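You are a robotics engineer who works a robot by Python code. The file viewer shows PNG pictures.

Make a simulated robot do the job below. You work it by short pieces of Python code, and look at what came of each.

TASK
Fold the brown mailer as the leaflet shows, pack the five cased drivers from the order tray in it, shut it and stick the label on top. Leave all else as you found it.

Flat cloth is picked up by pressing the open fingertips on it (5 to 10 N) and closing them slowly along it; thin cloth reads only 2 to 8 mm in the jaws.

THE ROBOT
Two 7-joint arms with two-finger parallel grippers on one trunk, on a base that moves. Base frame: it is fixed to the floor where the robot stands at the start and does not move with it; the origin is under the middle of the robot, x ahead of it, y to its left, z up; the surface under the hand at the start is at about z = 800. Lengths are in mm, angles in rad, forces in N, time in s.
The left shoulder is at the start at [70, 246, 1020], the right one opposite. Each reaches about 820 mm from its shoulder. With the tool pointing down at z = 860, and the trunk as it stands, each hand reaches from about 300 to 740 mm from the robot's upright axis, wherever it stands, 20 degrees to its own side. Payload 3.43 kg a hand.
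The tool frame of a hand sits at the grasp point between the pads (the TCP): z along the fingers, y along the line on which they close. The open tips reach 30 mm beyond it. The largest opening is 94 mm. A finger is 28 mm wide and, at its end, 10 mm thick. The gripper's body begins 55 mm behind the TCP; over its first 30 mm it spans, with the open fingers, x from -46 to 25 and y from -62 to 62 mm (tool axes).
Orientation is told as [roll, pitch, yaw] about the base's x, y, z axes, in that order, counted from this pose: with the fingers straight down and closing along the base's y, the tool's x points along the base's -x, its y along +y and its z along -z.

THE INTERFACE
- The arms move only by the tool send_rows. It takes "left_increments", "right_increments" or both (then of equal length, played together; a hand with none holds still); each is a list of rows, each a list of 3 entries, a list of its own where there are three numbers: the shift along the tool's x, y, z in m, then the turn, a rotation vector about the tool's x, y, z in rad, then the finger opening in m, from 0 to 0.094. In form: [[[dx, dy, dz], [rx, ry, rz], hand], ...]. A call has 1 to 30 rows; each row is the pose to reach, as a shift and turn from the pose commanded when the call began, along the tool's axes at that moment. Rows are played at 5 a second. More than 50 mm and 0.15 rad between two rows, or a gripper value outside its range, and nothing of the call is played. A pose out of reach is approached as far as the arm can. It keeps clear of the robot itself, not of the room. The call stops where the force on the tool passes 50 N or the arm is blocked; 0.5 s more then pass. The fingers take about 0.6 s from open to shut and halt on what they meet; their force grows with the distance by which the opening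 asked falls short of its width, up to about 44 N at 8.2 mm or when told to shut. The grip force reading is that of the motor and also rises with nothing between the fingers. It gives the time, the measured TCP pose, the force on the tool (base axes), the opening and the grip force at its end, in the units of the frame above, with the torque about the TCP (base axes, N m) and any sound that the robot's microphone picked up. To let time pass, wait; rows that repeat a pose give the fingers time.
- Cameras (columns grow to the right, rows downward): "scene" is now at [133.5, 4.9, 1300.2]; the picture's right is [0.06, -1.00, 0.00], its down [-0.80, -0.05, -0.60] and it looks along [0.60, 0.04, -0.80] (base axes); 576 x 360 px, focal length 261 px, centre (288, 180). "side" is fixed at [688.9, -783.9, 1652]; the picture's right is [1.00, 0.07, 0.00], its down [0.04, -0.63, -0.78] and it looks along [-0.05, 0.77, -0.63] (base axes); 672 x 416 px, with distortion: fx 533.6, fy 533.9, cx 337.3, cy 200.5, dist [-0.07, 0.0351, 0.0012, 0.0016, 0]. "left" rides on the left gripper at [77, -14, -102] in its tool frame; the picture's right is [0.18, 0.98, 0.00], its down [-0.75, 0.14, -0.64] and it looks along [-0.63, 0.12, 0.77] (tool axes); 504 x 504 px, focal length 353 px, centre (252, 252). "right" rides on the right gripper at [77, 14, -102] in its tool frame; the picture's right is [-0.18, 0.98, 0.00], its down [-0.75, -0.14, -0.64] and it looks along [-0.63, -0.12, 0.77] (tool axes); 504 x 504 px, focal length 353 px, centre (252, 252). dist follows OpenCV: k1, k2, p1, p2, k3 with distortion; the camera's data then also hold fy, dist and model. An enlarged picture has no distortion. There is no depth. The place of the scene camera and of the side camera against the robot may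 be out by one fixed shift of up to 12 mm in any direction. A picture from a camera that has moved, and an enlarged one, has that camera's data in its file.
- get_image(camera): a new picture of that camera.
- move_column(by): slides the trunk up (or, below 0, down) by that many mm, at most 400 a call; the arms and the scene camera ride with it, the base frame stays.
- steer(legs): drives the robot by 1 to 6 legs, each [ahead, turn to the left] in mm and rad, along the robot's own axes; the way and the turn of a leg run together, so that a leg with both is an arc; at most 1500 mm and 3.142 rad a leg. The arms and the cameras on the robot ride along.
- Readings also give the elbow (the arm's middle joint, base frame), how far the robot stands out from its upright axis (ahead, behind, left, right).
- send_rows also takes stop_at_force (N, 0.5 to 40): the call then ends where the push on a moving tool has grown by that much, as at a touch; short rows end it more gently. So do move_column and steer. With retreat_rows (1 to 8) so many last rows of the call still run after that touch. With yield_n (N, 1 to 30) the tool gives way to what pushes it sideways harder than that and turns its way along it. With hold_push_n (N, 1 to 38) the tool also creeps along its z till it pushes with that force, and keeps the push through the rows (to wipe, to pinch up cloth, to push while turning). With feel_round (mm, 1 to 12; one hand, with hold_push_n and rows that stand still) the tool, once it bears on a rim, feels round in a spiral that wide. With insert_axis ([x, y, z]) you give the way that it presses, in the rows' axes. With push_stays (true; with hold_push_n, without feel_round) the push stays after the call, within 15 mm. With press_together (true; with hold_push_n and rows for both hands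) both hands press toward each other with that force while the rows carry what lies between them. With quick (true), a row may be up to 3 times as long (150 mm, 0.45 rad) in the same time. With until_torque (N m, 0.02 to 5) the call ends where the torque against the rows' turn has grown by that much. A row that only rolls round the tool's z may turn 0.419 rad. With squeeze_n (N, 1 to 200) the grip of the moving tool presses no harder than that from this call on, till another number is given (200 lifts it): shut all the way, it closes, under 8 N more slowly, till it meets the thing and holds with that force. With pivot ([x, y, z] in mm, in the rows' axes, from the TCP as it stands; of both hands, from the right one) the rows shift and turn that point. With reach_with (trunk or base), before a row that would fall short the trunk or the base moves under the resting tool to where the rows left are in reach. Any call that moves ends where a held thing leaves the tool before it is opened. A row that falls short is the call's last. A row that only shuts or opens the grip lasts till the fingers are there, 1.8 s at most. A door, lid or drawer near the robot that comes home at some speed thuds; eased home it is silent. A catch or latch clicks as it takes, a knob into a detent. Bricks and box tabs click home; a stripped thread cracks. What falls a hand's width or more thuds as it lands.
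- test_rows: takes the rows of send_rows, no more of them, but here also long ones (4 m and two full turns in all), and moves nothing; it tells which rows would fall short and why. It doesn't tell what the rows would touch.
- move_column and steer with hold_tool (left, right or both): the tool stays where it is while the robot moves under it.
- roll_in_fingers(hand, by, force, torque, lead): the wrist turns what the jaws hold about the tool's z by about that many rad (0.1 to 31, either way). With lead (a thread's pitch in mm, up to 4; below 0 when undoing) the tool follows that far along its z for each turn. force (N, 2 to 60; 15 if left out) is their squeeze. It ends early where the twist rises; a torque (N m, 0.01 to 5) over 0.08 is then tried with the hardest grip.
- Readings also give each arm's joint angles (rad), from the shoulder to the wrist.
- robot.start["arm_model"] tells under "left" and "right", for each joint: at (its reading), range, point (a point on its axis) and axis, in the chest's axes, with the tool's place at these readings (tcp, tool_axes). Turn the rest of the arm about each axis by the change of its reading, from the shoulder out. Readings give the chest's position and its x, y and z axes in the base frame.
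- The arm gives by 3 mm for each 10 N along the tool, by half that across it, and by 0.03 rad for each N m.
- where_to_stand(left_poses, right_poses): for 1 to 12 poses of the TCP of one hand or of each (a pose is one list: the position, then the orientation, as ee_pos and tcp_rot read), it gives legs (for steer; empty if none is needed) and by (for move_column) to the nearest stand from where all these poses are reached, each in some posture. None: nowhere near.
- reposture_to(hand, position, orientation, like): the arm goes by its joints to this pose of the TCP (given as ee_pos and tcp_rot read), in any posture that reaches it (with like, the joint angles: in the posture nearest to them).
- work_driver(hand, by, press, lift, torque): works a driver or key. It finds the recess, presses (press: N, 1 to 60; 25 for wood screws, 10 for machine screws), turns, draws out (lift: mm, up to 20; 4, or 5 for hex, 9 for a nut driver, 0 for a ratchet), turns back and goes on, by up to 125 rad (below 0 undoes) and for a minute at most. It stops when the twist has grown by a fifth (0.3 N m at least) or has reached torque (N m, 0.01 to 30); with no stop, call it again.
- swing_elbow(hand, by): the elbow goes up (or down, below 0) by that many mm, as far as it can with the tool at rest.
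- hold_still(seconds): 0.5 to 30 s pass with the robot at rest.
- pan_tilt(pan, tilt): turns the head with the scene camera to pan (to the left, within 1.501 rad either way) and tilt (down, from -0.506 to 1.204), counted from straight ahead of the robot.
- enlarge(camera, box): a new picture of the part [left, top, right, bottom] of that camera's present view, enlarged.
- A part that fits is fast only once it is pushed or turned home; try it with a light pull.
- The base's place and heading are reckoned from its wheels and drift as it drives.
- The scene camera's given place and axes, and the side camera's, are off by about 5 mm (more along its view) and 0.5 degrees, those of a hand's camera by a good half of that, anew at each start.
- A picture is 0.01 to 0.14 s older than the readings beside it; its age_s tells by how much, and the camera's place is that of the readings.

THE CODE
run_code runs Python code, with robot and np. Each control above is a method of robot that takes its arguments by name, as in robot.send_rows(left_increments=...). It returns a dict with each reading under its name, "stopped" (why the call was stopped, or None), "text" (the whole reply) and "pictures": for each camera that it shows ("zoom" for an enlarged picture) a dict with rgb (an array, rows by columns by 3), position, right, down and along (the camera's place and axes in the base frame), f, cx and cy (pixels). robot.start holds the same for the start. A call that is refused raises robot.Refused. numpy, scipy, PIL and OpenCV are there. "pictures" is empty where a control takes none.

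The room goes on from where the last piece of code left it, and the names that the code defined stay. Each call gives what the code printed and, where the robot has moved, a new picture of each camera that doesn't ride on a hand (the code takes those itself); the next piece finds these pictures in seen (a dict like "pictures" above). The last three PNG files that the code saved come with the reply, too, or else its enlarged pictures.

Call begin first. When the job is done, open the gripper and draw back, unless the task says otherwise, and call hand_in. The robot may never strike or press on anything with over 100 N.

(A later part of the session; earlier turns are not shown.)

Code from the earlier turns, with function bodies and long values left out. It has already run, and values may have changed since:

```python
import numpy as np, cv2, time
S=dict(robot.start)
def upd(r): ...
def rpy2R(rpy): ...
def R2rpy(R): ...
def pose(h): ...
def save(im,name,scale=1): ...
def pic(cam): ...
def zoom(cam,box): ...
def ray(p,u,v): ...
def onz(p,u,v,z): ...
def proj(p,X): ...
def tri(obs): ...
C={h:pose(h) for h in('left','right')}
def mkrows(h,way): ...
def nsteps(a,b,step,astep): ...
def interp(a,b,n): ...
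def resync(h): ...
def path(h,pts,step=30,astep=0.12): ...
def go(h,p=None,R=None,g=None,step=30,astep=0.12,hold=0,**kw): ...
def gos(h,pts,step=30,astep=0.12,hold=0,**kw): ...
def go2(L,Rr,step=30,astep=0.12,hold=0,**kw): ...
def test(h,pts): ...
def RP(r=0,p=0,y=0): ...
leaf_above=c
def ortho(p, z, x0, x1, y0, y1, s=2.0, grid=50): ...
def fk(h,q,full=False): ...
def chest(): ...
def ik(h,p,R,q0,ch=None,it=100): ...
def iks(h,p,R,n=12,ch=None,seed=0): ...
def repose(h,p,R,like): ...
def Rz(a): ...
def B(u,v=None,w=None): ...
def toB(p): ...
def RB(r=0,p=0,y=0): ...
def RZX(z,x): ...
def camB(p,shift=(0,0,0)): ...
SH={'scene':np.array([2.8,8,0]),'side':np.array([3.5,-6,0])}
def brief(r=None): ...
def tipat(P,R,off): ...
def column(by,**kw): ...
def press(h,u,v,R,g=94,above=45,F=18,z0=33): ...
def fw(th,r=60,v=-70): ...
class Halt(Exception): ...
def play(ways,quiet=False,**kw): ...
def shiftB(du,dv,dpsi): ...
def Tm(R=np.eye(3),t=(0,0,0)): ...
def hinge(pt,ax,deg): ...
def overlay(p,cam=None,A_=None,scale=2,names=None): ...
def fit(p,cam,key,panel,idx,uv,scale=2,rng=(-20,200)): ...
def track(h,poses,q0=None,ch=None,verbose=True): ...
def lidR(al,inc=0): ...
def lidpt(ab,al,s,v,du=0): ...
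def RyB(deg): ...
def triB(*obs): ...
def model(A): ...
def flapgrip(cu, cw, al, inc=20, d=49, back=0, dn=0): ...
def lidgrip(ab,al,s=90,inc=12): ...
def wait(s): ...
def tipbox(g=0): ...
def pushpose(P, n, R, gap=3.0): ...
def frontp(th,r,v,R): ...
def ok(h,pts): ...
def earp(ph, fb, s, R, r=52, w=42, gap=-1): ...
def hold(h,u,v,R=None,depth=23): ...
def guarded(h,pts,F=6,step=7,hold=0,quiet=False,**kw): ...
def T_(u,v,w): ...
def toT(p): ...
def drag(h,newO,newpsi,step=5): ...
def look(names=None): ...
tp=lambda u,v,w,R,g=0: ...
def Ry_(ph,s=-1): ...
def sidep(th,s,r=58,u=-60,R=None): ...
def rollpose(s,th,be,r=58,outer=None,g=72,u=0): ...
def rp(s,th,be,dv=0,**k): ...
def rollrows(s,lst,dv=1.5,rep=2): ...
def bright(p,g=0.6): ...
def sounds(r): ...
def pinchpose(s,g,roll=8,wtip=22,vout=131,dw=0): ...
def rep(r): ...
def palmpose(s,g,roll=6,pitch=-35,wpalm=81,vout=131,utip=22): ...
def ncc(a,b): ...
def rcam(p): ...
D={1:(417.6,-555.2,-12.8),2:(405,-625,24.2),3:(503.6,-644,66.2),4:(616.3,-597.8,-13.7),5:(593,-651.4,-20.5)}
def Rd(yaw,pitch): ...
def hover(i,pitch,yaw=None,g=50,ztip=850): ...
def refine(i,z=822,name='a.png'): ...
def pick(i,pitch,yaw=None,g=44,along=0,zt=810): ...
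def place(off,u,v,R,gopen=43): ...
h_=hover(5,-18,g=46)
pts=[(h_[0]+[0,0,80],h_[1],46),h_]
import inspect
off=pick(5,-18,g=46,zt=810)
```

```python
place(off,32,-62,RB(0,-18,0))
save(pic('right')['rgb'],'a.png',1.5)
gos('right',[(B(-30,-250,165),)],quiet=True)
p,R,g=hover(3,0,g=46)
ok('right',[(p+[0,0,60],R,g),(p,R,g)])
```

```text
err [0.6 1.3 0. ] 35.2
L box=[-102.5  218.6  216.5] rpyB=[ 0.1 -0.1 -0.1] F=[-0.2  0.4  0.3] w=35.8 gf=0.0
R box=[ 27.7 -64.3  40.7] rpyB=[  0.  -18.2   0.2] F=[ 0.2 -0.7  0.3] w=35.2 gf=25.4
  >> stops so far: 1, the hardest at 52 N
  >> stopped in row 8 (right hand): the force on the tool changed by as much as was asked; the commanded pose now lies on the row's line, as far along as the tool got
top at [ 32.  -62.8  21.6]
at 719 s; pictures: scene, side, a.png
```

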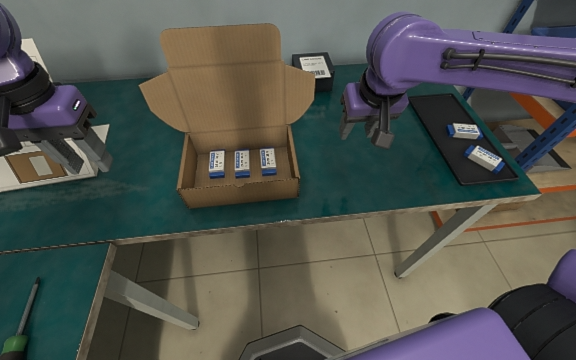

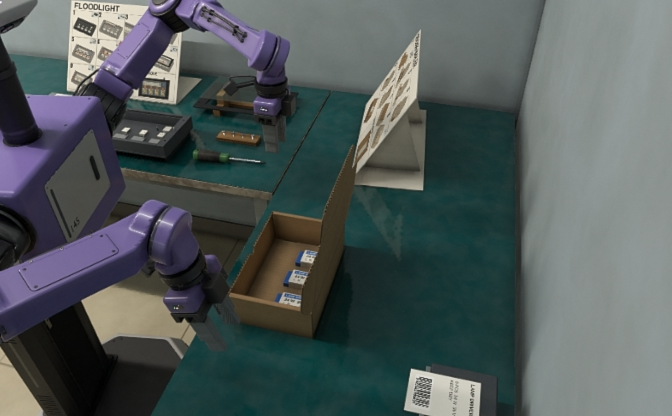

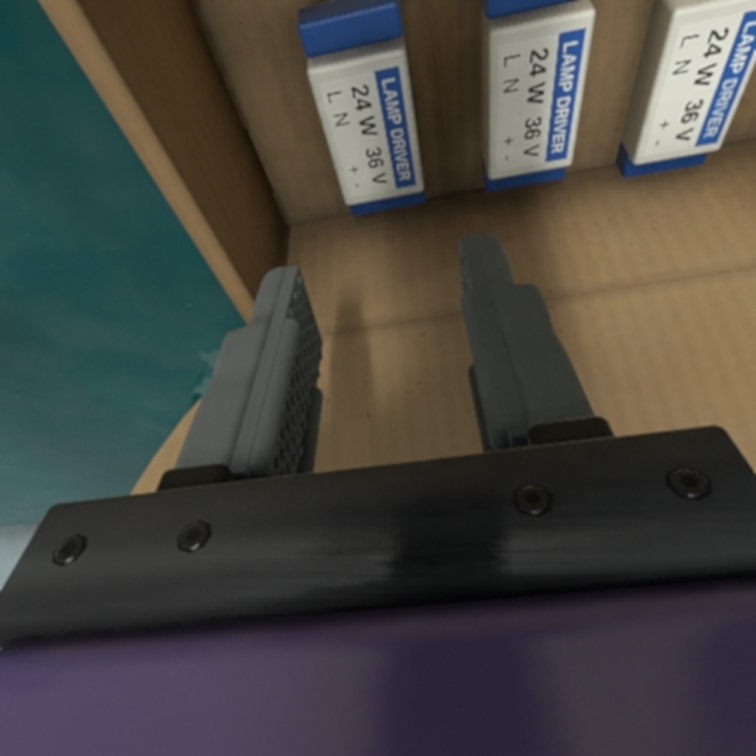

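```python
p,R,g=hover(3,0,g=46)
gos('right',[(p+[0,0,60],R,g),(p,R,g)],hold=2)
s1=zoom('scene',[160,110,320,220])
save(ortho(camB(s1,SH['scene']),21,-110,110,-150,150,3.0,grid=20),'b.png')
refine(3,name='a.png')
```

```text
L box=[-102.5  218.6  216.7] rpyB=[ 0.1 -0.2 -0.1] F=[ 0.3 -0.3 -0.5] w=35.8 gf=0.0
R box=[  76.7 -614.4   82.4] rpyB=[ 0.1  0.3 77. ] F=[-0.2  0.7  0.7] w=46.0 gf=0.0
  >> stops so far: 1, the hardest at 52 N
at 722 s; pictures: scene, side, b.png, a.png
```

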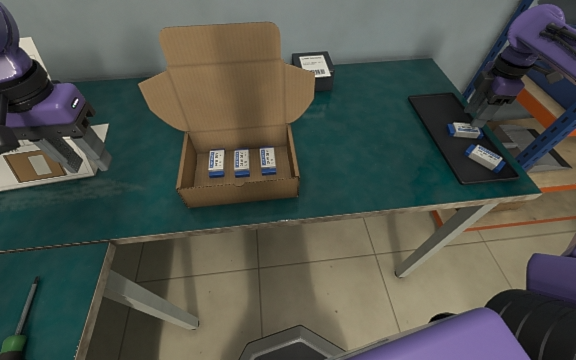

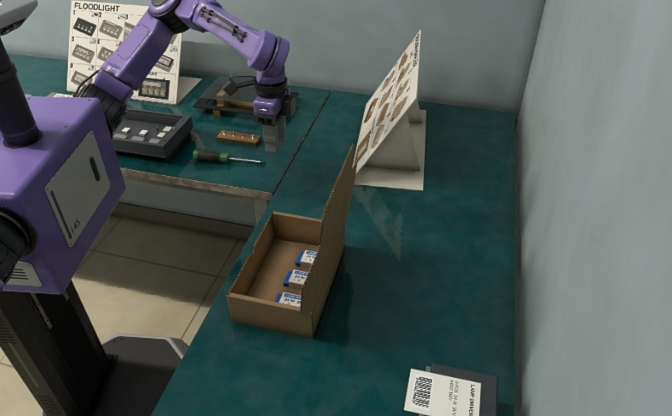

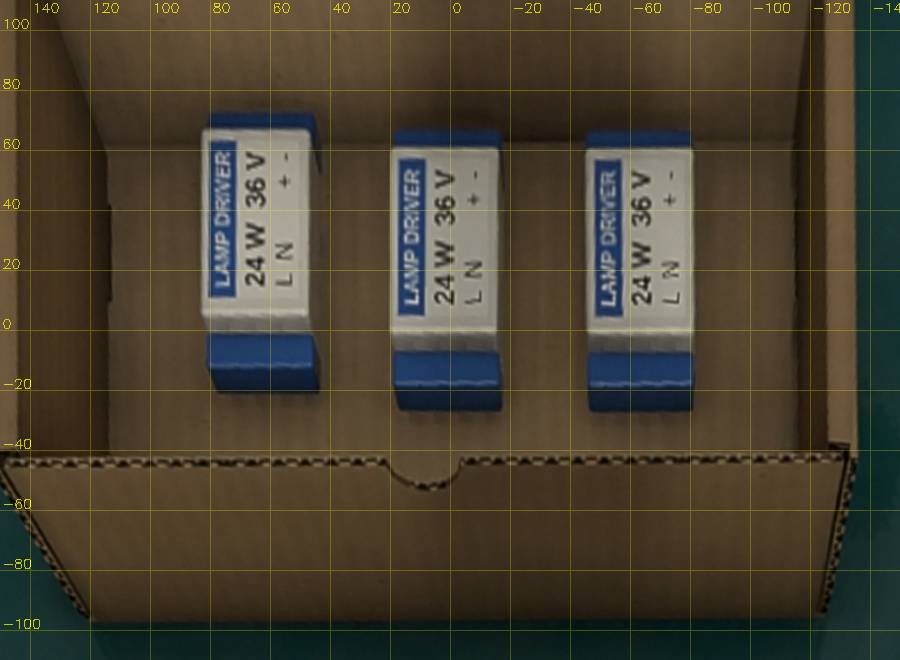

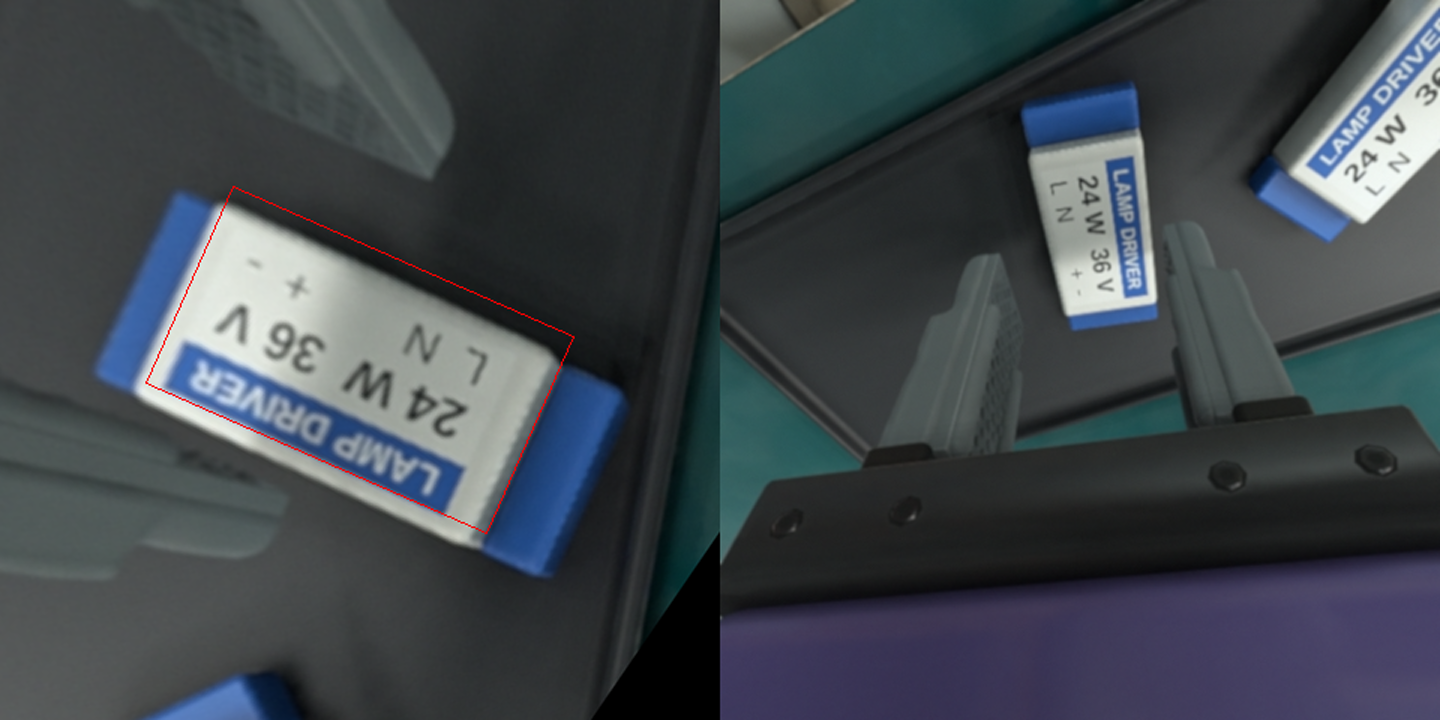

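```python
D[3]=(501.4,-642.9,65.8)
off=pick(3,0,g=45,zt=811)
print(off)
save(pic('right')['rgb'],'a.png',1.2)
if S['right_width']>30:
    place(off,-38.5,50,RB(0,0,90),gopen=40)
    save(pic('right')['rgb'],'b.png',1.2)
```

```text
err [1.  0.9 0. ]
grip [ 500.3 -641.3  841.8] 35.0 25.2 [-0.2, 0.3, 0.9]
35.0 [-0.5, -0.2, 0.1]
[ 1.  -1.7 19.8]
err [-1.  -1.3  0. ] 35.0
L box=[-102.5  218.6  216.6] rpyB=[ 0.1 -0.1 -0.1] F=[ 0.3  0.1 -0.6] w=35.8 gf=0.0
R box=[-41.2  50.7  39.4] rpyB=[ 0.2  0.2 89.9] F=[ 0.1 -1.4  0.7] w=35.0 gf=25.4
  >> stops so far: 1, the hardest at 52 N
  >> stopped in row 8 (right hand): the force on the tool changed by as much as was asked; the commanded pose now lies on the row's line, as far along as the tool got
top at [-39.6  49.6  19.6]
at 745 s; pictures: scene, side, a.png, b.png
```

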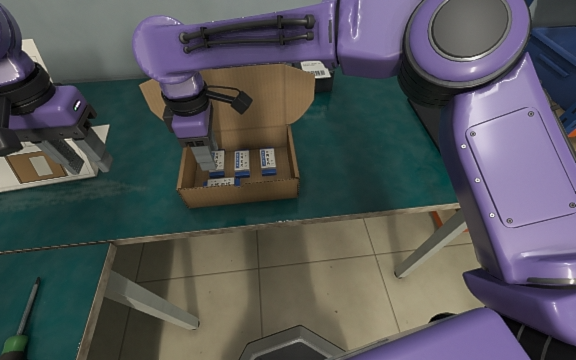

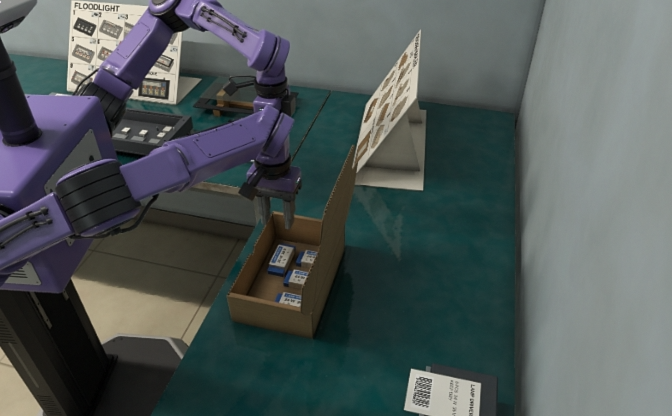

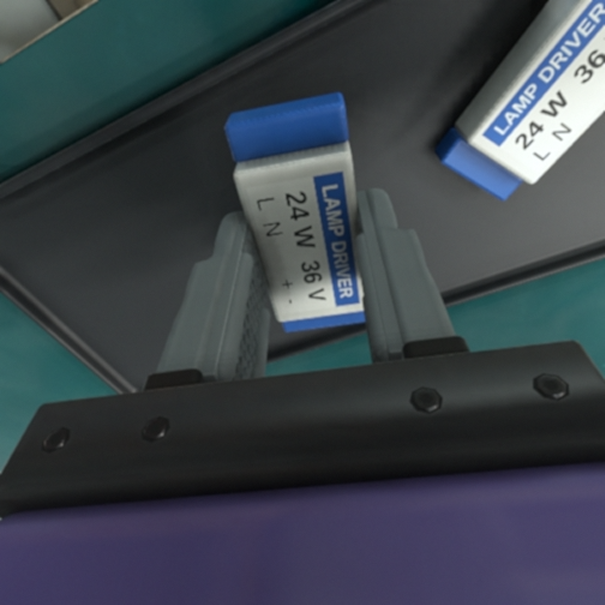

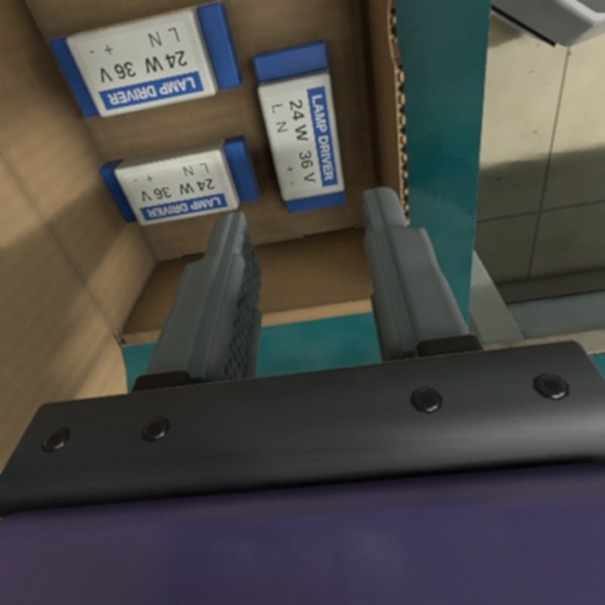

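```python
p,R,g=hover(2,0,g=46)
pts=[(B(-38,50,165),),(B(-30,-250,165),),(p+[0,0,70],R,g),(p,R,g)]
ok('right',pts)
gos('right',pts,hold=3)
refine(2,name='a.png')
```

```text
L box=[-102.3  218.3  216.8] rpyB=[ 0.1 -0.1 -0.1] F=[-0.2 -0.7 -0.8] w=35.8 gf=0.0
R box=[ -25.6 -614.7   80.8] rpyB=[-0.1 -0.  34.9] F=[-1.3 -0.2  0.4] w=45.4 gf=0.1
  >> stops so far: 1, the hardest at 52 N
at 751 s; pictures: scene, side, a.png
```

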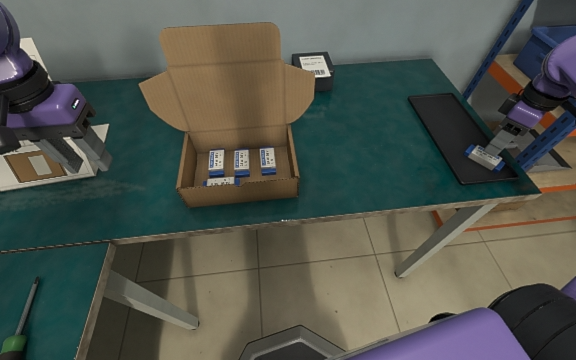

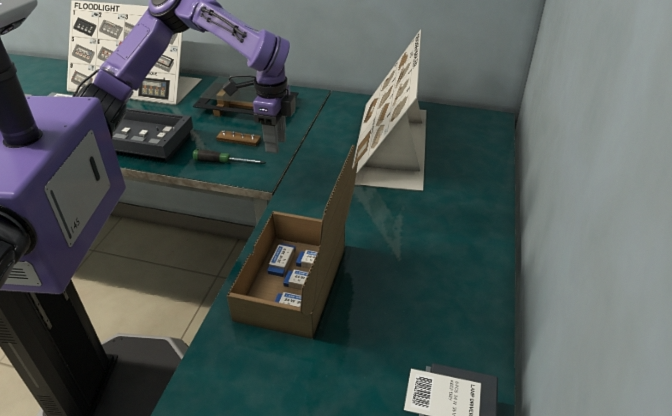

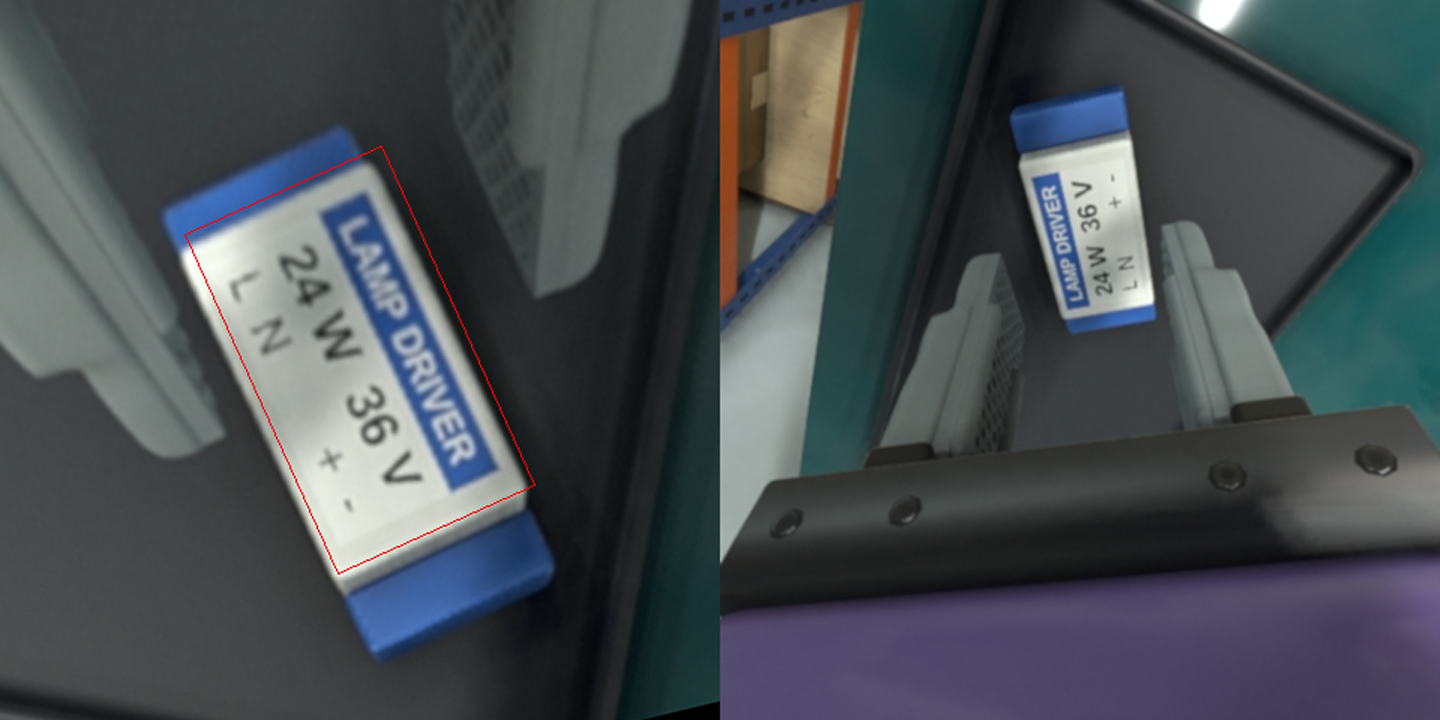

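```python
D[2]=(404.0,-623.6,24.8)
off=pick(2,0,g=45,zt=811,along=9)
print(off)
save(pic('right')['rgb'],'a.png',1.2)
if S['right_width']>30:
    place(off,-40.5,-41.5,RB(0,0,90),gopen=40)
    save(pic('right')['rgb'],'b.png',1.2)
```

```text
err [ 0.9 -0.2  0. ]
grip [ 413.9 -620.8  841.5] 35.0 26.2 [0.5, -0.3, 0.2]
35.0 [0.5, -0.5, 0.6]
[10.2  1.6 19.5]
err [-0.1  0.1  0. ] 35.0
L box=[-102.5  218.6  216.6] rpyB=[ 0.1 -0.1 -0.1] F=[-0.8 -0.1 -0.2] w=35.8 gf=0.0
R box=[-39.5 -31.8  40. ] rpyB=[-0.3 -0.1 90. ] F=[0.4 0.4 0.8] w=35.0 gf=25.9
  >> stops so far: 1, the hardest at 52 N
  >> stopped in row 8 (right hand): the force on the tool changed by as much as was asked; the commanded pose now lies on the row's line, as far along as the tool got
top at [-41.  -42.   20.5]
at 773 s; pictures: scene, side, a.png, b.png
```

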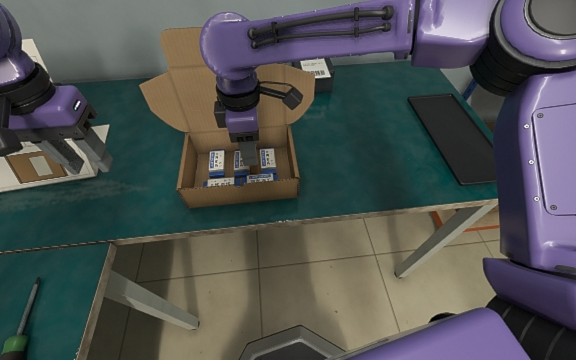

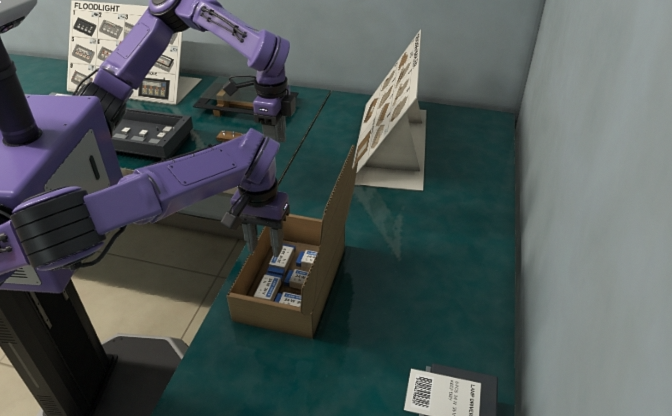

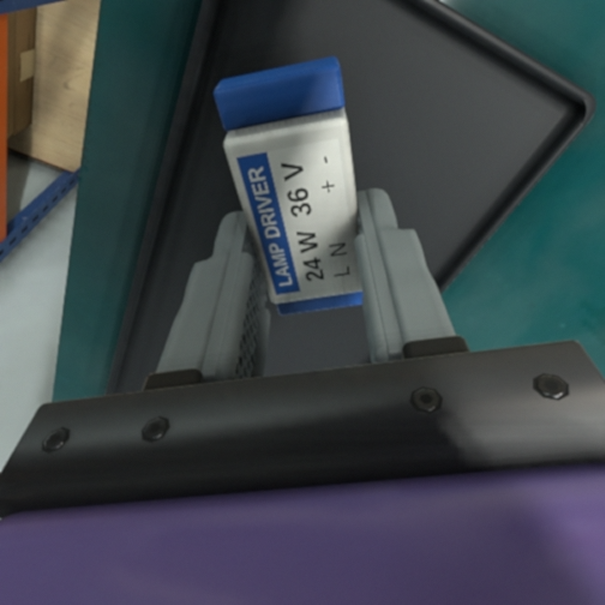

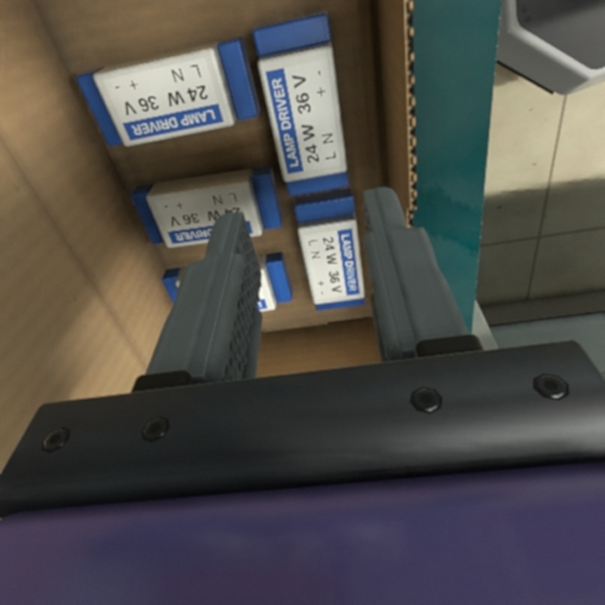

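```python
pts=[(B(-40,-32,170),),(B(-60,-260,200),RB(0,0,0),36)]
ok('right',pts);gos('right',pts,hold=1,squeeze_n=200)
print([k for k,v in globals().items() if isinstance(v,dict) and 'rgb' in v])
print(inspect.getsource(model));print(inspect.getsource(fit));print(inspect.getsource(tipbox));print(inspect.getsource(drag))
r=upd(robot.pan_tilt(pan=0.6,tilt=0.55))
save(pic('scene')['rgb'],'a.png',2)
```

```text
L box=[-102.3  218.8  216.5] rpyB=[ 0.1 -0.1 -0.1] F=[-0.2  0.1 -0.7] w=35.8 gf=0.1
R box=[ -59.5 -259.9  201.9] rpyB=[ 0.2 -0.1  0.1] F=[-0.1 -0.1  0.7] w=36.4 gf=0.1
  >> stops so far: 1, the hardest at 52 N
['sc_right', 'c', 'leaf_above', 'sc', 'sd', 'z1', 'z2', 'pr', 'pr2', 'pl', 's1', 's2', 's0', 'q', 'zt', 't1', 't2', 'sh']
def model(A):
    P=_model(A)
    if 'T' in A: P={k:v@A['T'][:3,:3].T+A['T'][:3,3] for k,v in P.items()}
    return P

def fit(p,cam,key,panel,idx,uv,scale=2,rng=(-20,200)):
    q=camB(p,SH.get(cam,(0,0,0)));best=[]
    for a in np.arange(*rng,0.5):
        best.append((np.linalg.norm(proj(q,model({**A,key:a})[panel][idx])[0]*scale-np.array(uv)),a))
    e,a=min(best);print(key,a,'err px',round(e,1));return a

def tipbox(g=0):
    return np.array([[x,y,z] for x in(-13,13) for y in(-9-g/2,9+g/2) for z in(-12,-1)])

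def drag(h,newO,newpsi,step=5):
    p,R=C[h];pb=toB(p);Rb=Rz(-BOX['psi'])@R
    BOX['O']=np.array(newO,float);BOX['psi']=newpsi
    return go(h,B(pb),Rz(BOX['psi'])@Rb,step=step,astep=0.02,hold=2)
at 778 s; pictures: scene, side, a.png
```

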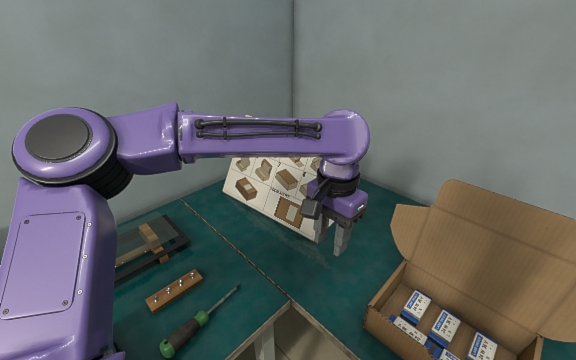

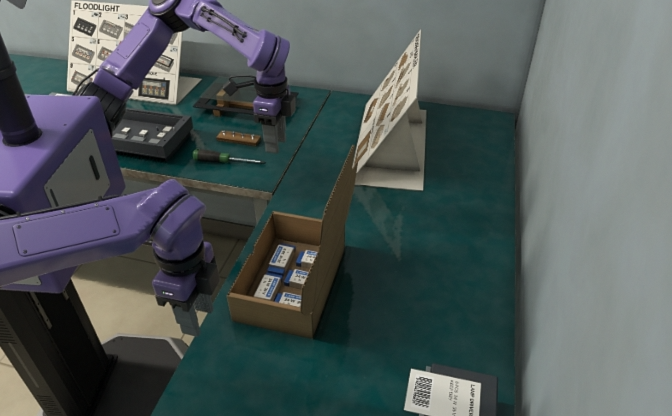

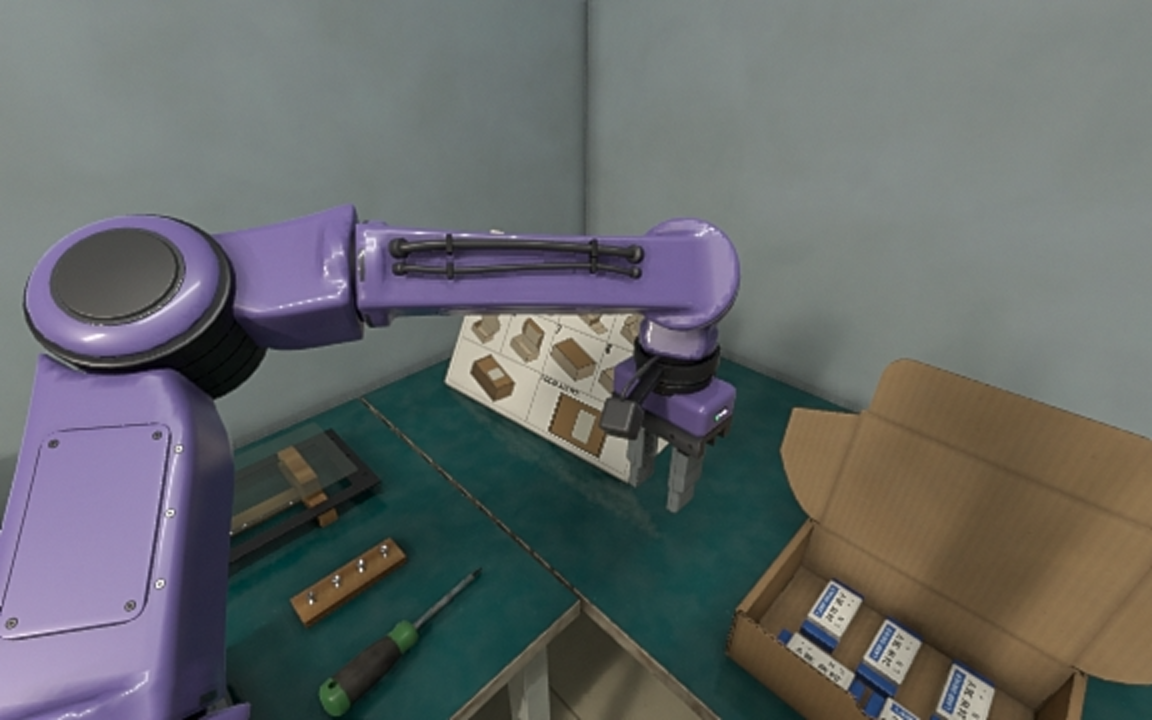

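```python
R=rpy2R(np.radians([0,-50,38]))
pts=[([545,290,1020],R,80)]
ok('left',pts);gos('left',pts,hold=2)
pl=pic('left');save(pl['rgb'][::-1,::-1],'a.png',2)
save(leaf_above['rgb'],'b.png',1.5)
```

```text
L box=[-57.6 312.4 221.3] rpyB=[ -0.3 -49.9  49. ] F=[-0.2 -0.6 -0.1] w=79.6 gf=0.0
R box=[ -59.5 -260.   201.9] rpyB=[ 0.1 -0.1  0.2] F=[ 0.2 -0.9  0.1] w=36.4 gf=0.1
  >> stops so far: 1, the hardest at 52 N
at 781 s; pictures: scene, side, a.png, b.png
```

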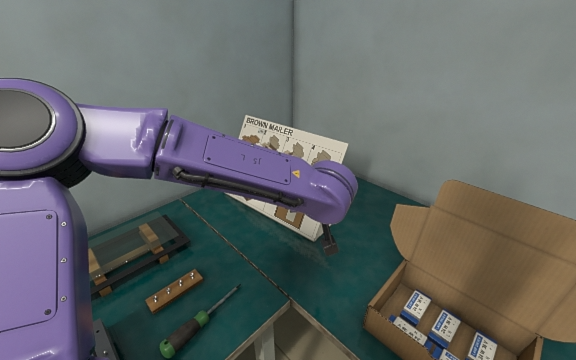

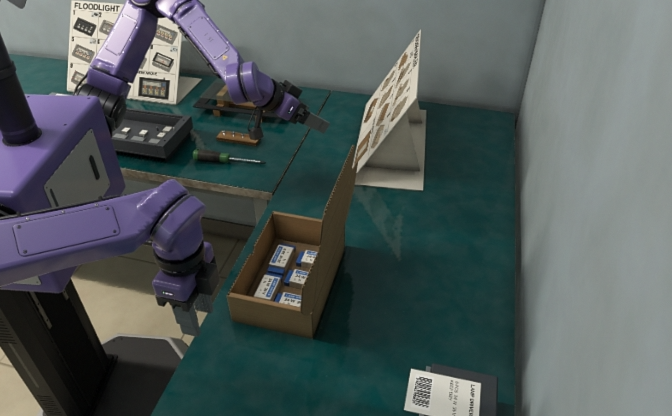

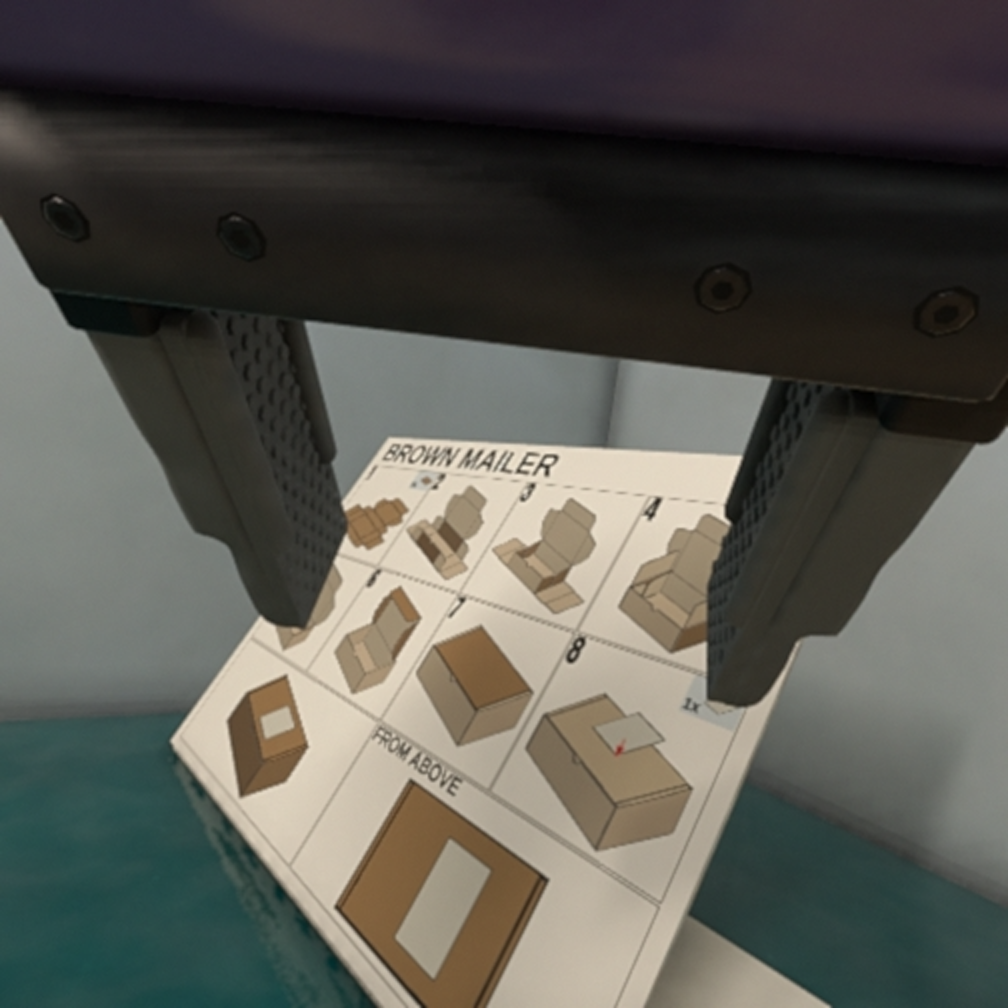

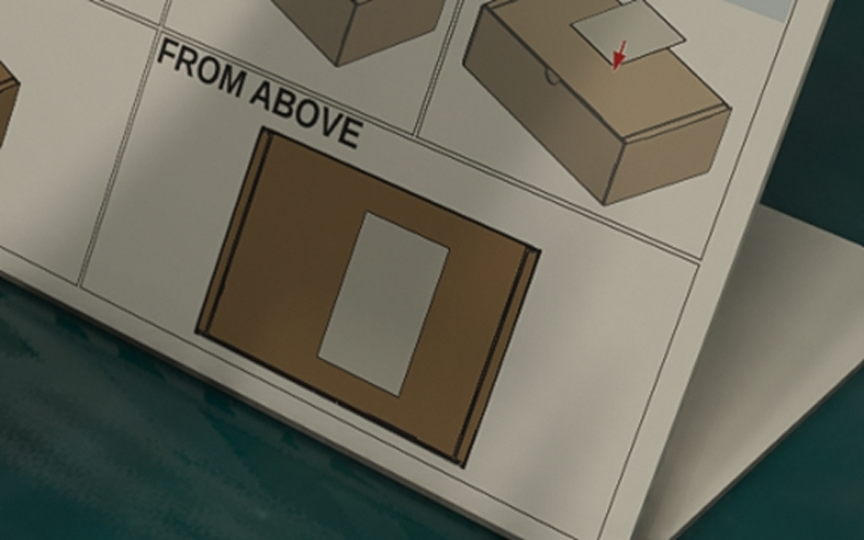

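```python
H=cv2.getPerspectiveTransform(np.float32([(263,127),(541,251),(464,468),(195,332)]),np.float32([(84.5,129),(84.5,-129),(-84.5,-129),(-84.5,129)]))
print(cv2.perspectiveTransform(np.float32([[(368,211),(450,249),(400,397),(318,356),(338,403)]]),H))
z=zoom('left',[200,130,370,230]);save(z['rgb'][::-1,::-1],'a.png',2)
z=zoom('left',[140,60,290,210]);save(z['rgb'][::-1,::-1],'b.png',2)
```

```text
[[[ 58.9  17.1]
  [ 58.4 -58.8]
  [-58.2 -60. ]
  [-58.   17.5]
  [-83.6 -12. ]]]
at 781 s; pictures: a.png, b.png
```

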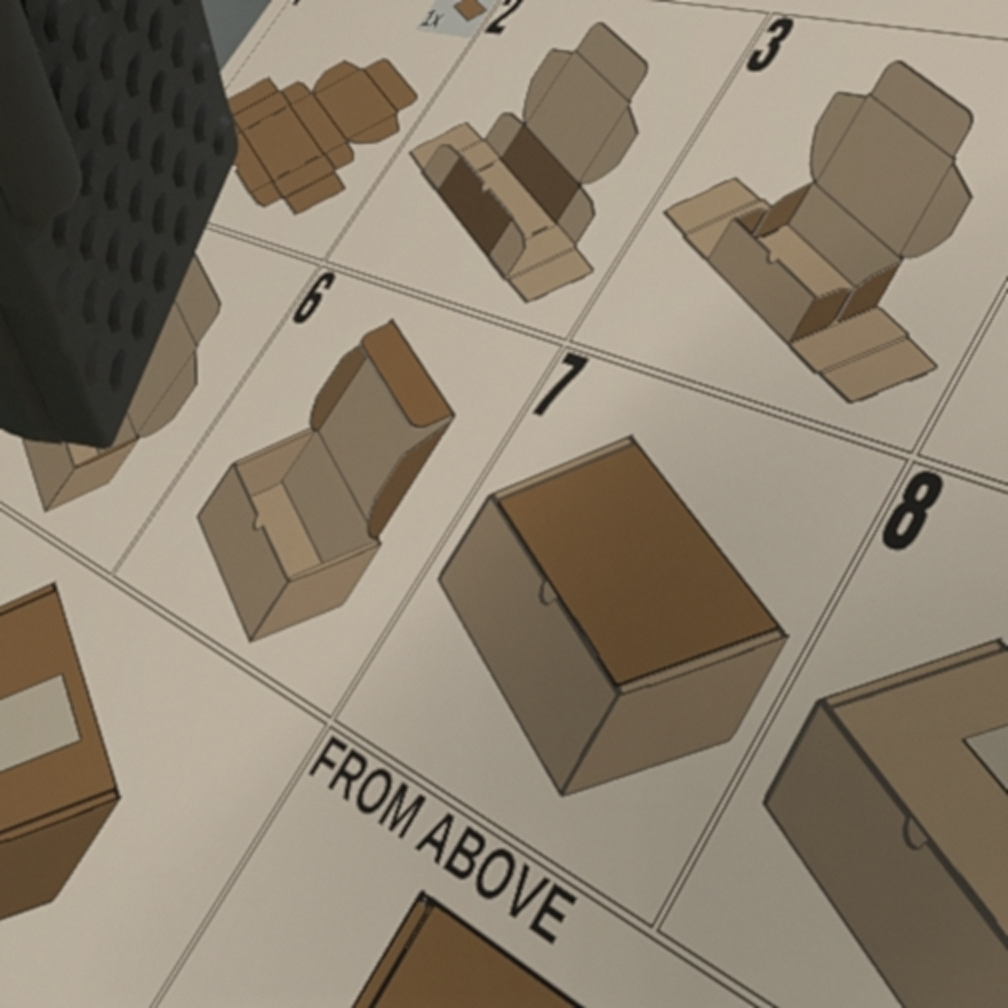

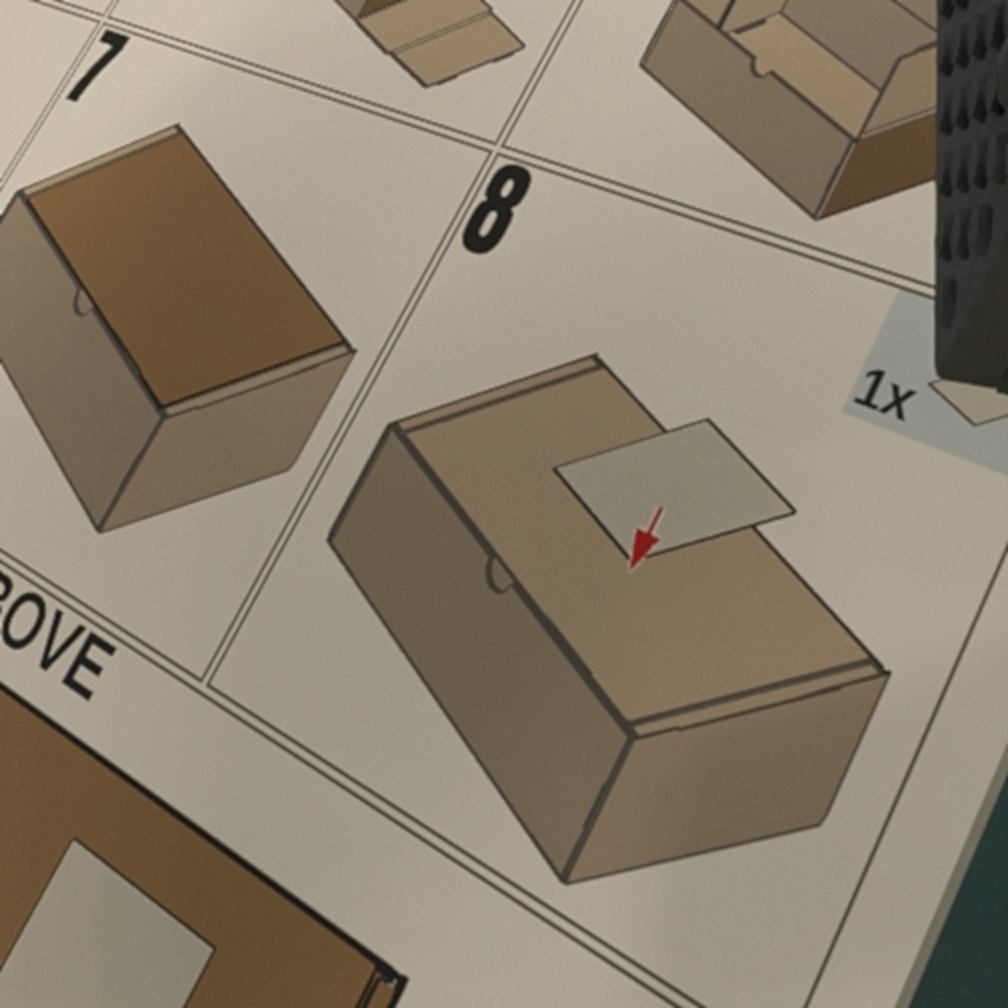

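```python
LAB=(0,-21)
pts=[(B(-100,230,200),RB(0,0,0),36)]
ok('left',pts);gos('left',pts,quiet=True)
upd(robot.pan_tilt(pan=-0.05,tilt=0.75))
column(70,hold_tool='both')
s0=zoom('side',[190,120,410,350]);s1=zoom('scene',[170,60,400,290])
save(overlay(s0,'side'),'a.png',1);save(overlay(s1,'scene'),'b.png',1)
print(S['left_joint angles'],S['right_joint angles'])
```

```text
chest [1.4, 0.7, 1116.4] None
[2.37, 0.773, 0.81, 1.848, -0.611, -1.562, 1.07] [2.705, 0.894, 0.482, 2.059, -0.609, -1.492, 1.332]
at 787 s; pictures: scene, side, a.png, b.png
```

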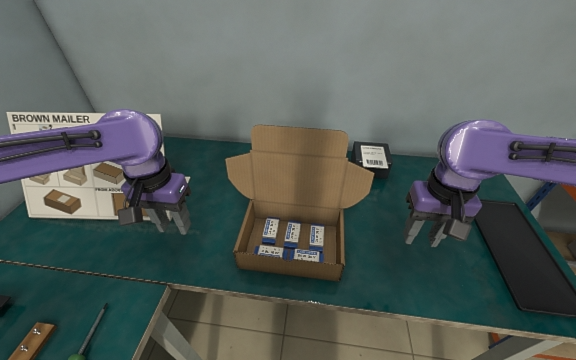

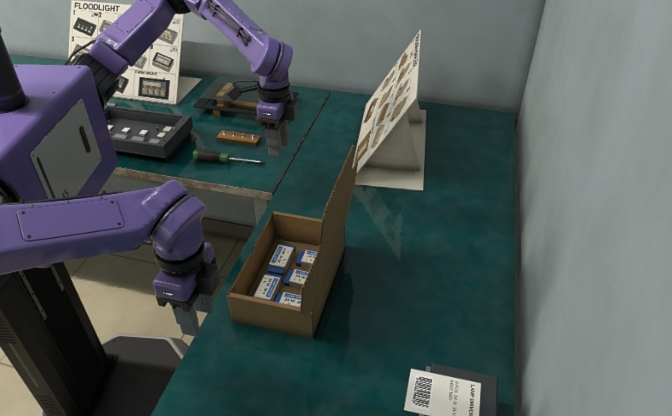

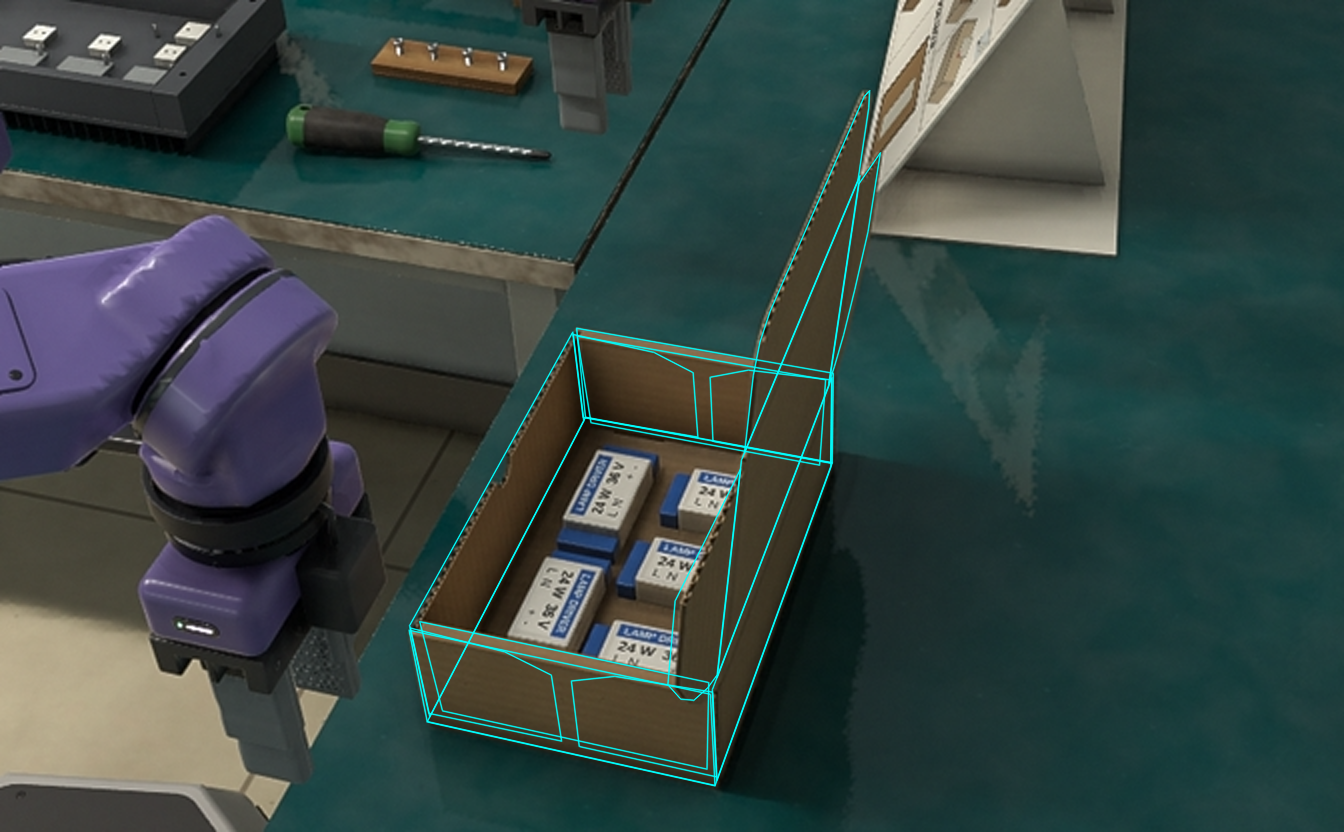

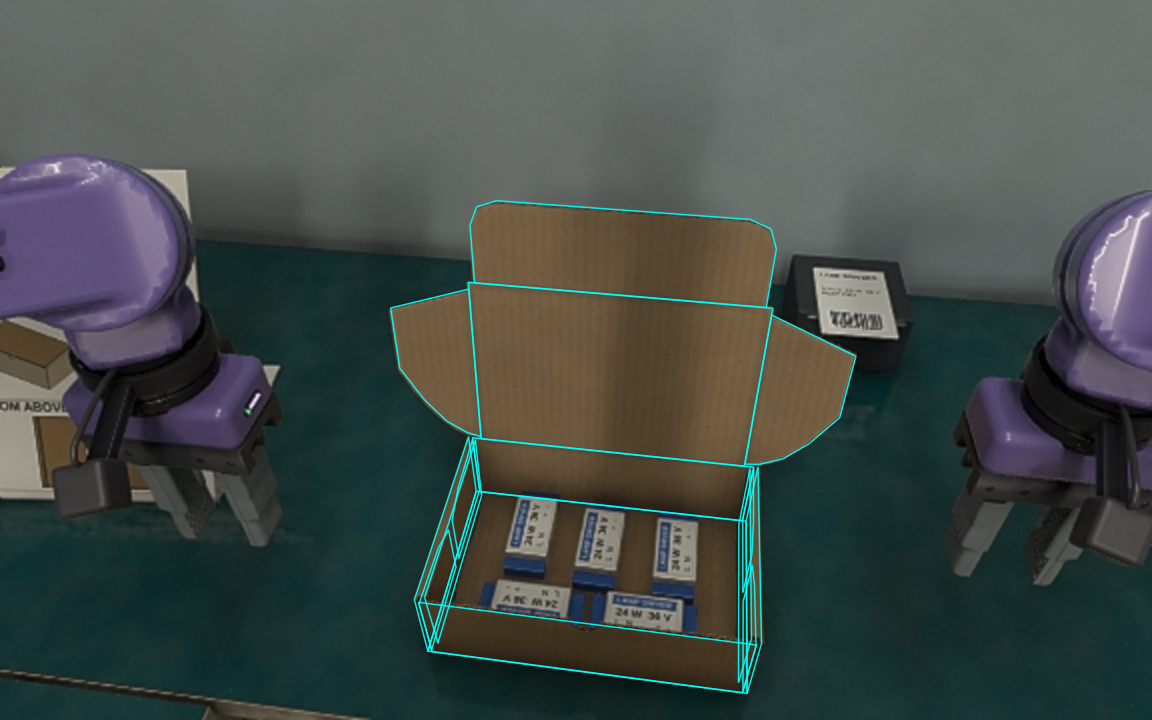

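```python
def lidfr(al):
    a=np.radians(al);return np.array([83,0,77.]),np.array([np.cos(a),0,np.sin(a)]),np.array([-np.sin(a),0,np.cos(a)])
def dustgrip(side,al,th,beta=45,s=122,dep=57,back=0):
    H,d,n=lidfr(al);t=np.radians(th);b=np.radians(beta)
    f=np.array([0,side,0])*np.cos(t)+n*np.sin(t)
    z=-d*np.cos(b)-f*np.sin(b);x=f*np.cos(b)-d*np.sin(b)
    P=H+d*s+np.array([0,116*side,0])+f*dep-z*back
    return B(P),RZX(z,x)
AL=84.5
ptsL=[(B(-25,124,150),RB(0,0,0),28),(B(-25,124,118),)]
ok('left',ptsL+[(B(-25,124,76),)])
ptsR=[(B(30,-270,270),RB(0,0,45),28),dustgrip(-1,AL,7,back=80),dustgrip(-1,AL,7,back=50)]
ok('right',ptsR+[dustgrip(-1,AL,t) for t in(7,30,60,90,110,125)])
gos('left',ptsL,quiet=True,hold=1);gos('right',ptsR,hold=2)
save(np.hstack([pic('left')['rgb'],overlay(rcam(pic('right')),None,scale=1)]),'a.png',1.4)
print(S['left_joint angles'],S['right_joint angles'])
```

```text
L box=[-24.9 122.8 118.8] rpyB=[ 0.1  0.  -0.1] F=[-0.  -0.4  0. ] w=28.1 gf=0.1
R box=[  87.9 -208.3  233.1] rpyB=[  7.6 -44.2  77.5] F=[ 0.2 -0.2  0. ] w=28.3 gf=0.1
  >> stops so far: 1, the hardest at 52 N
[2.053, 0.347, 0.887, 1.513, -0.66, -1.356, 1.082] [1.993, 0.988, 1.115, 1.422, -0.257, -1.321, -0.661]
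at 794 s; pictures: scene, side, a.png
```

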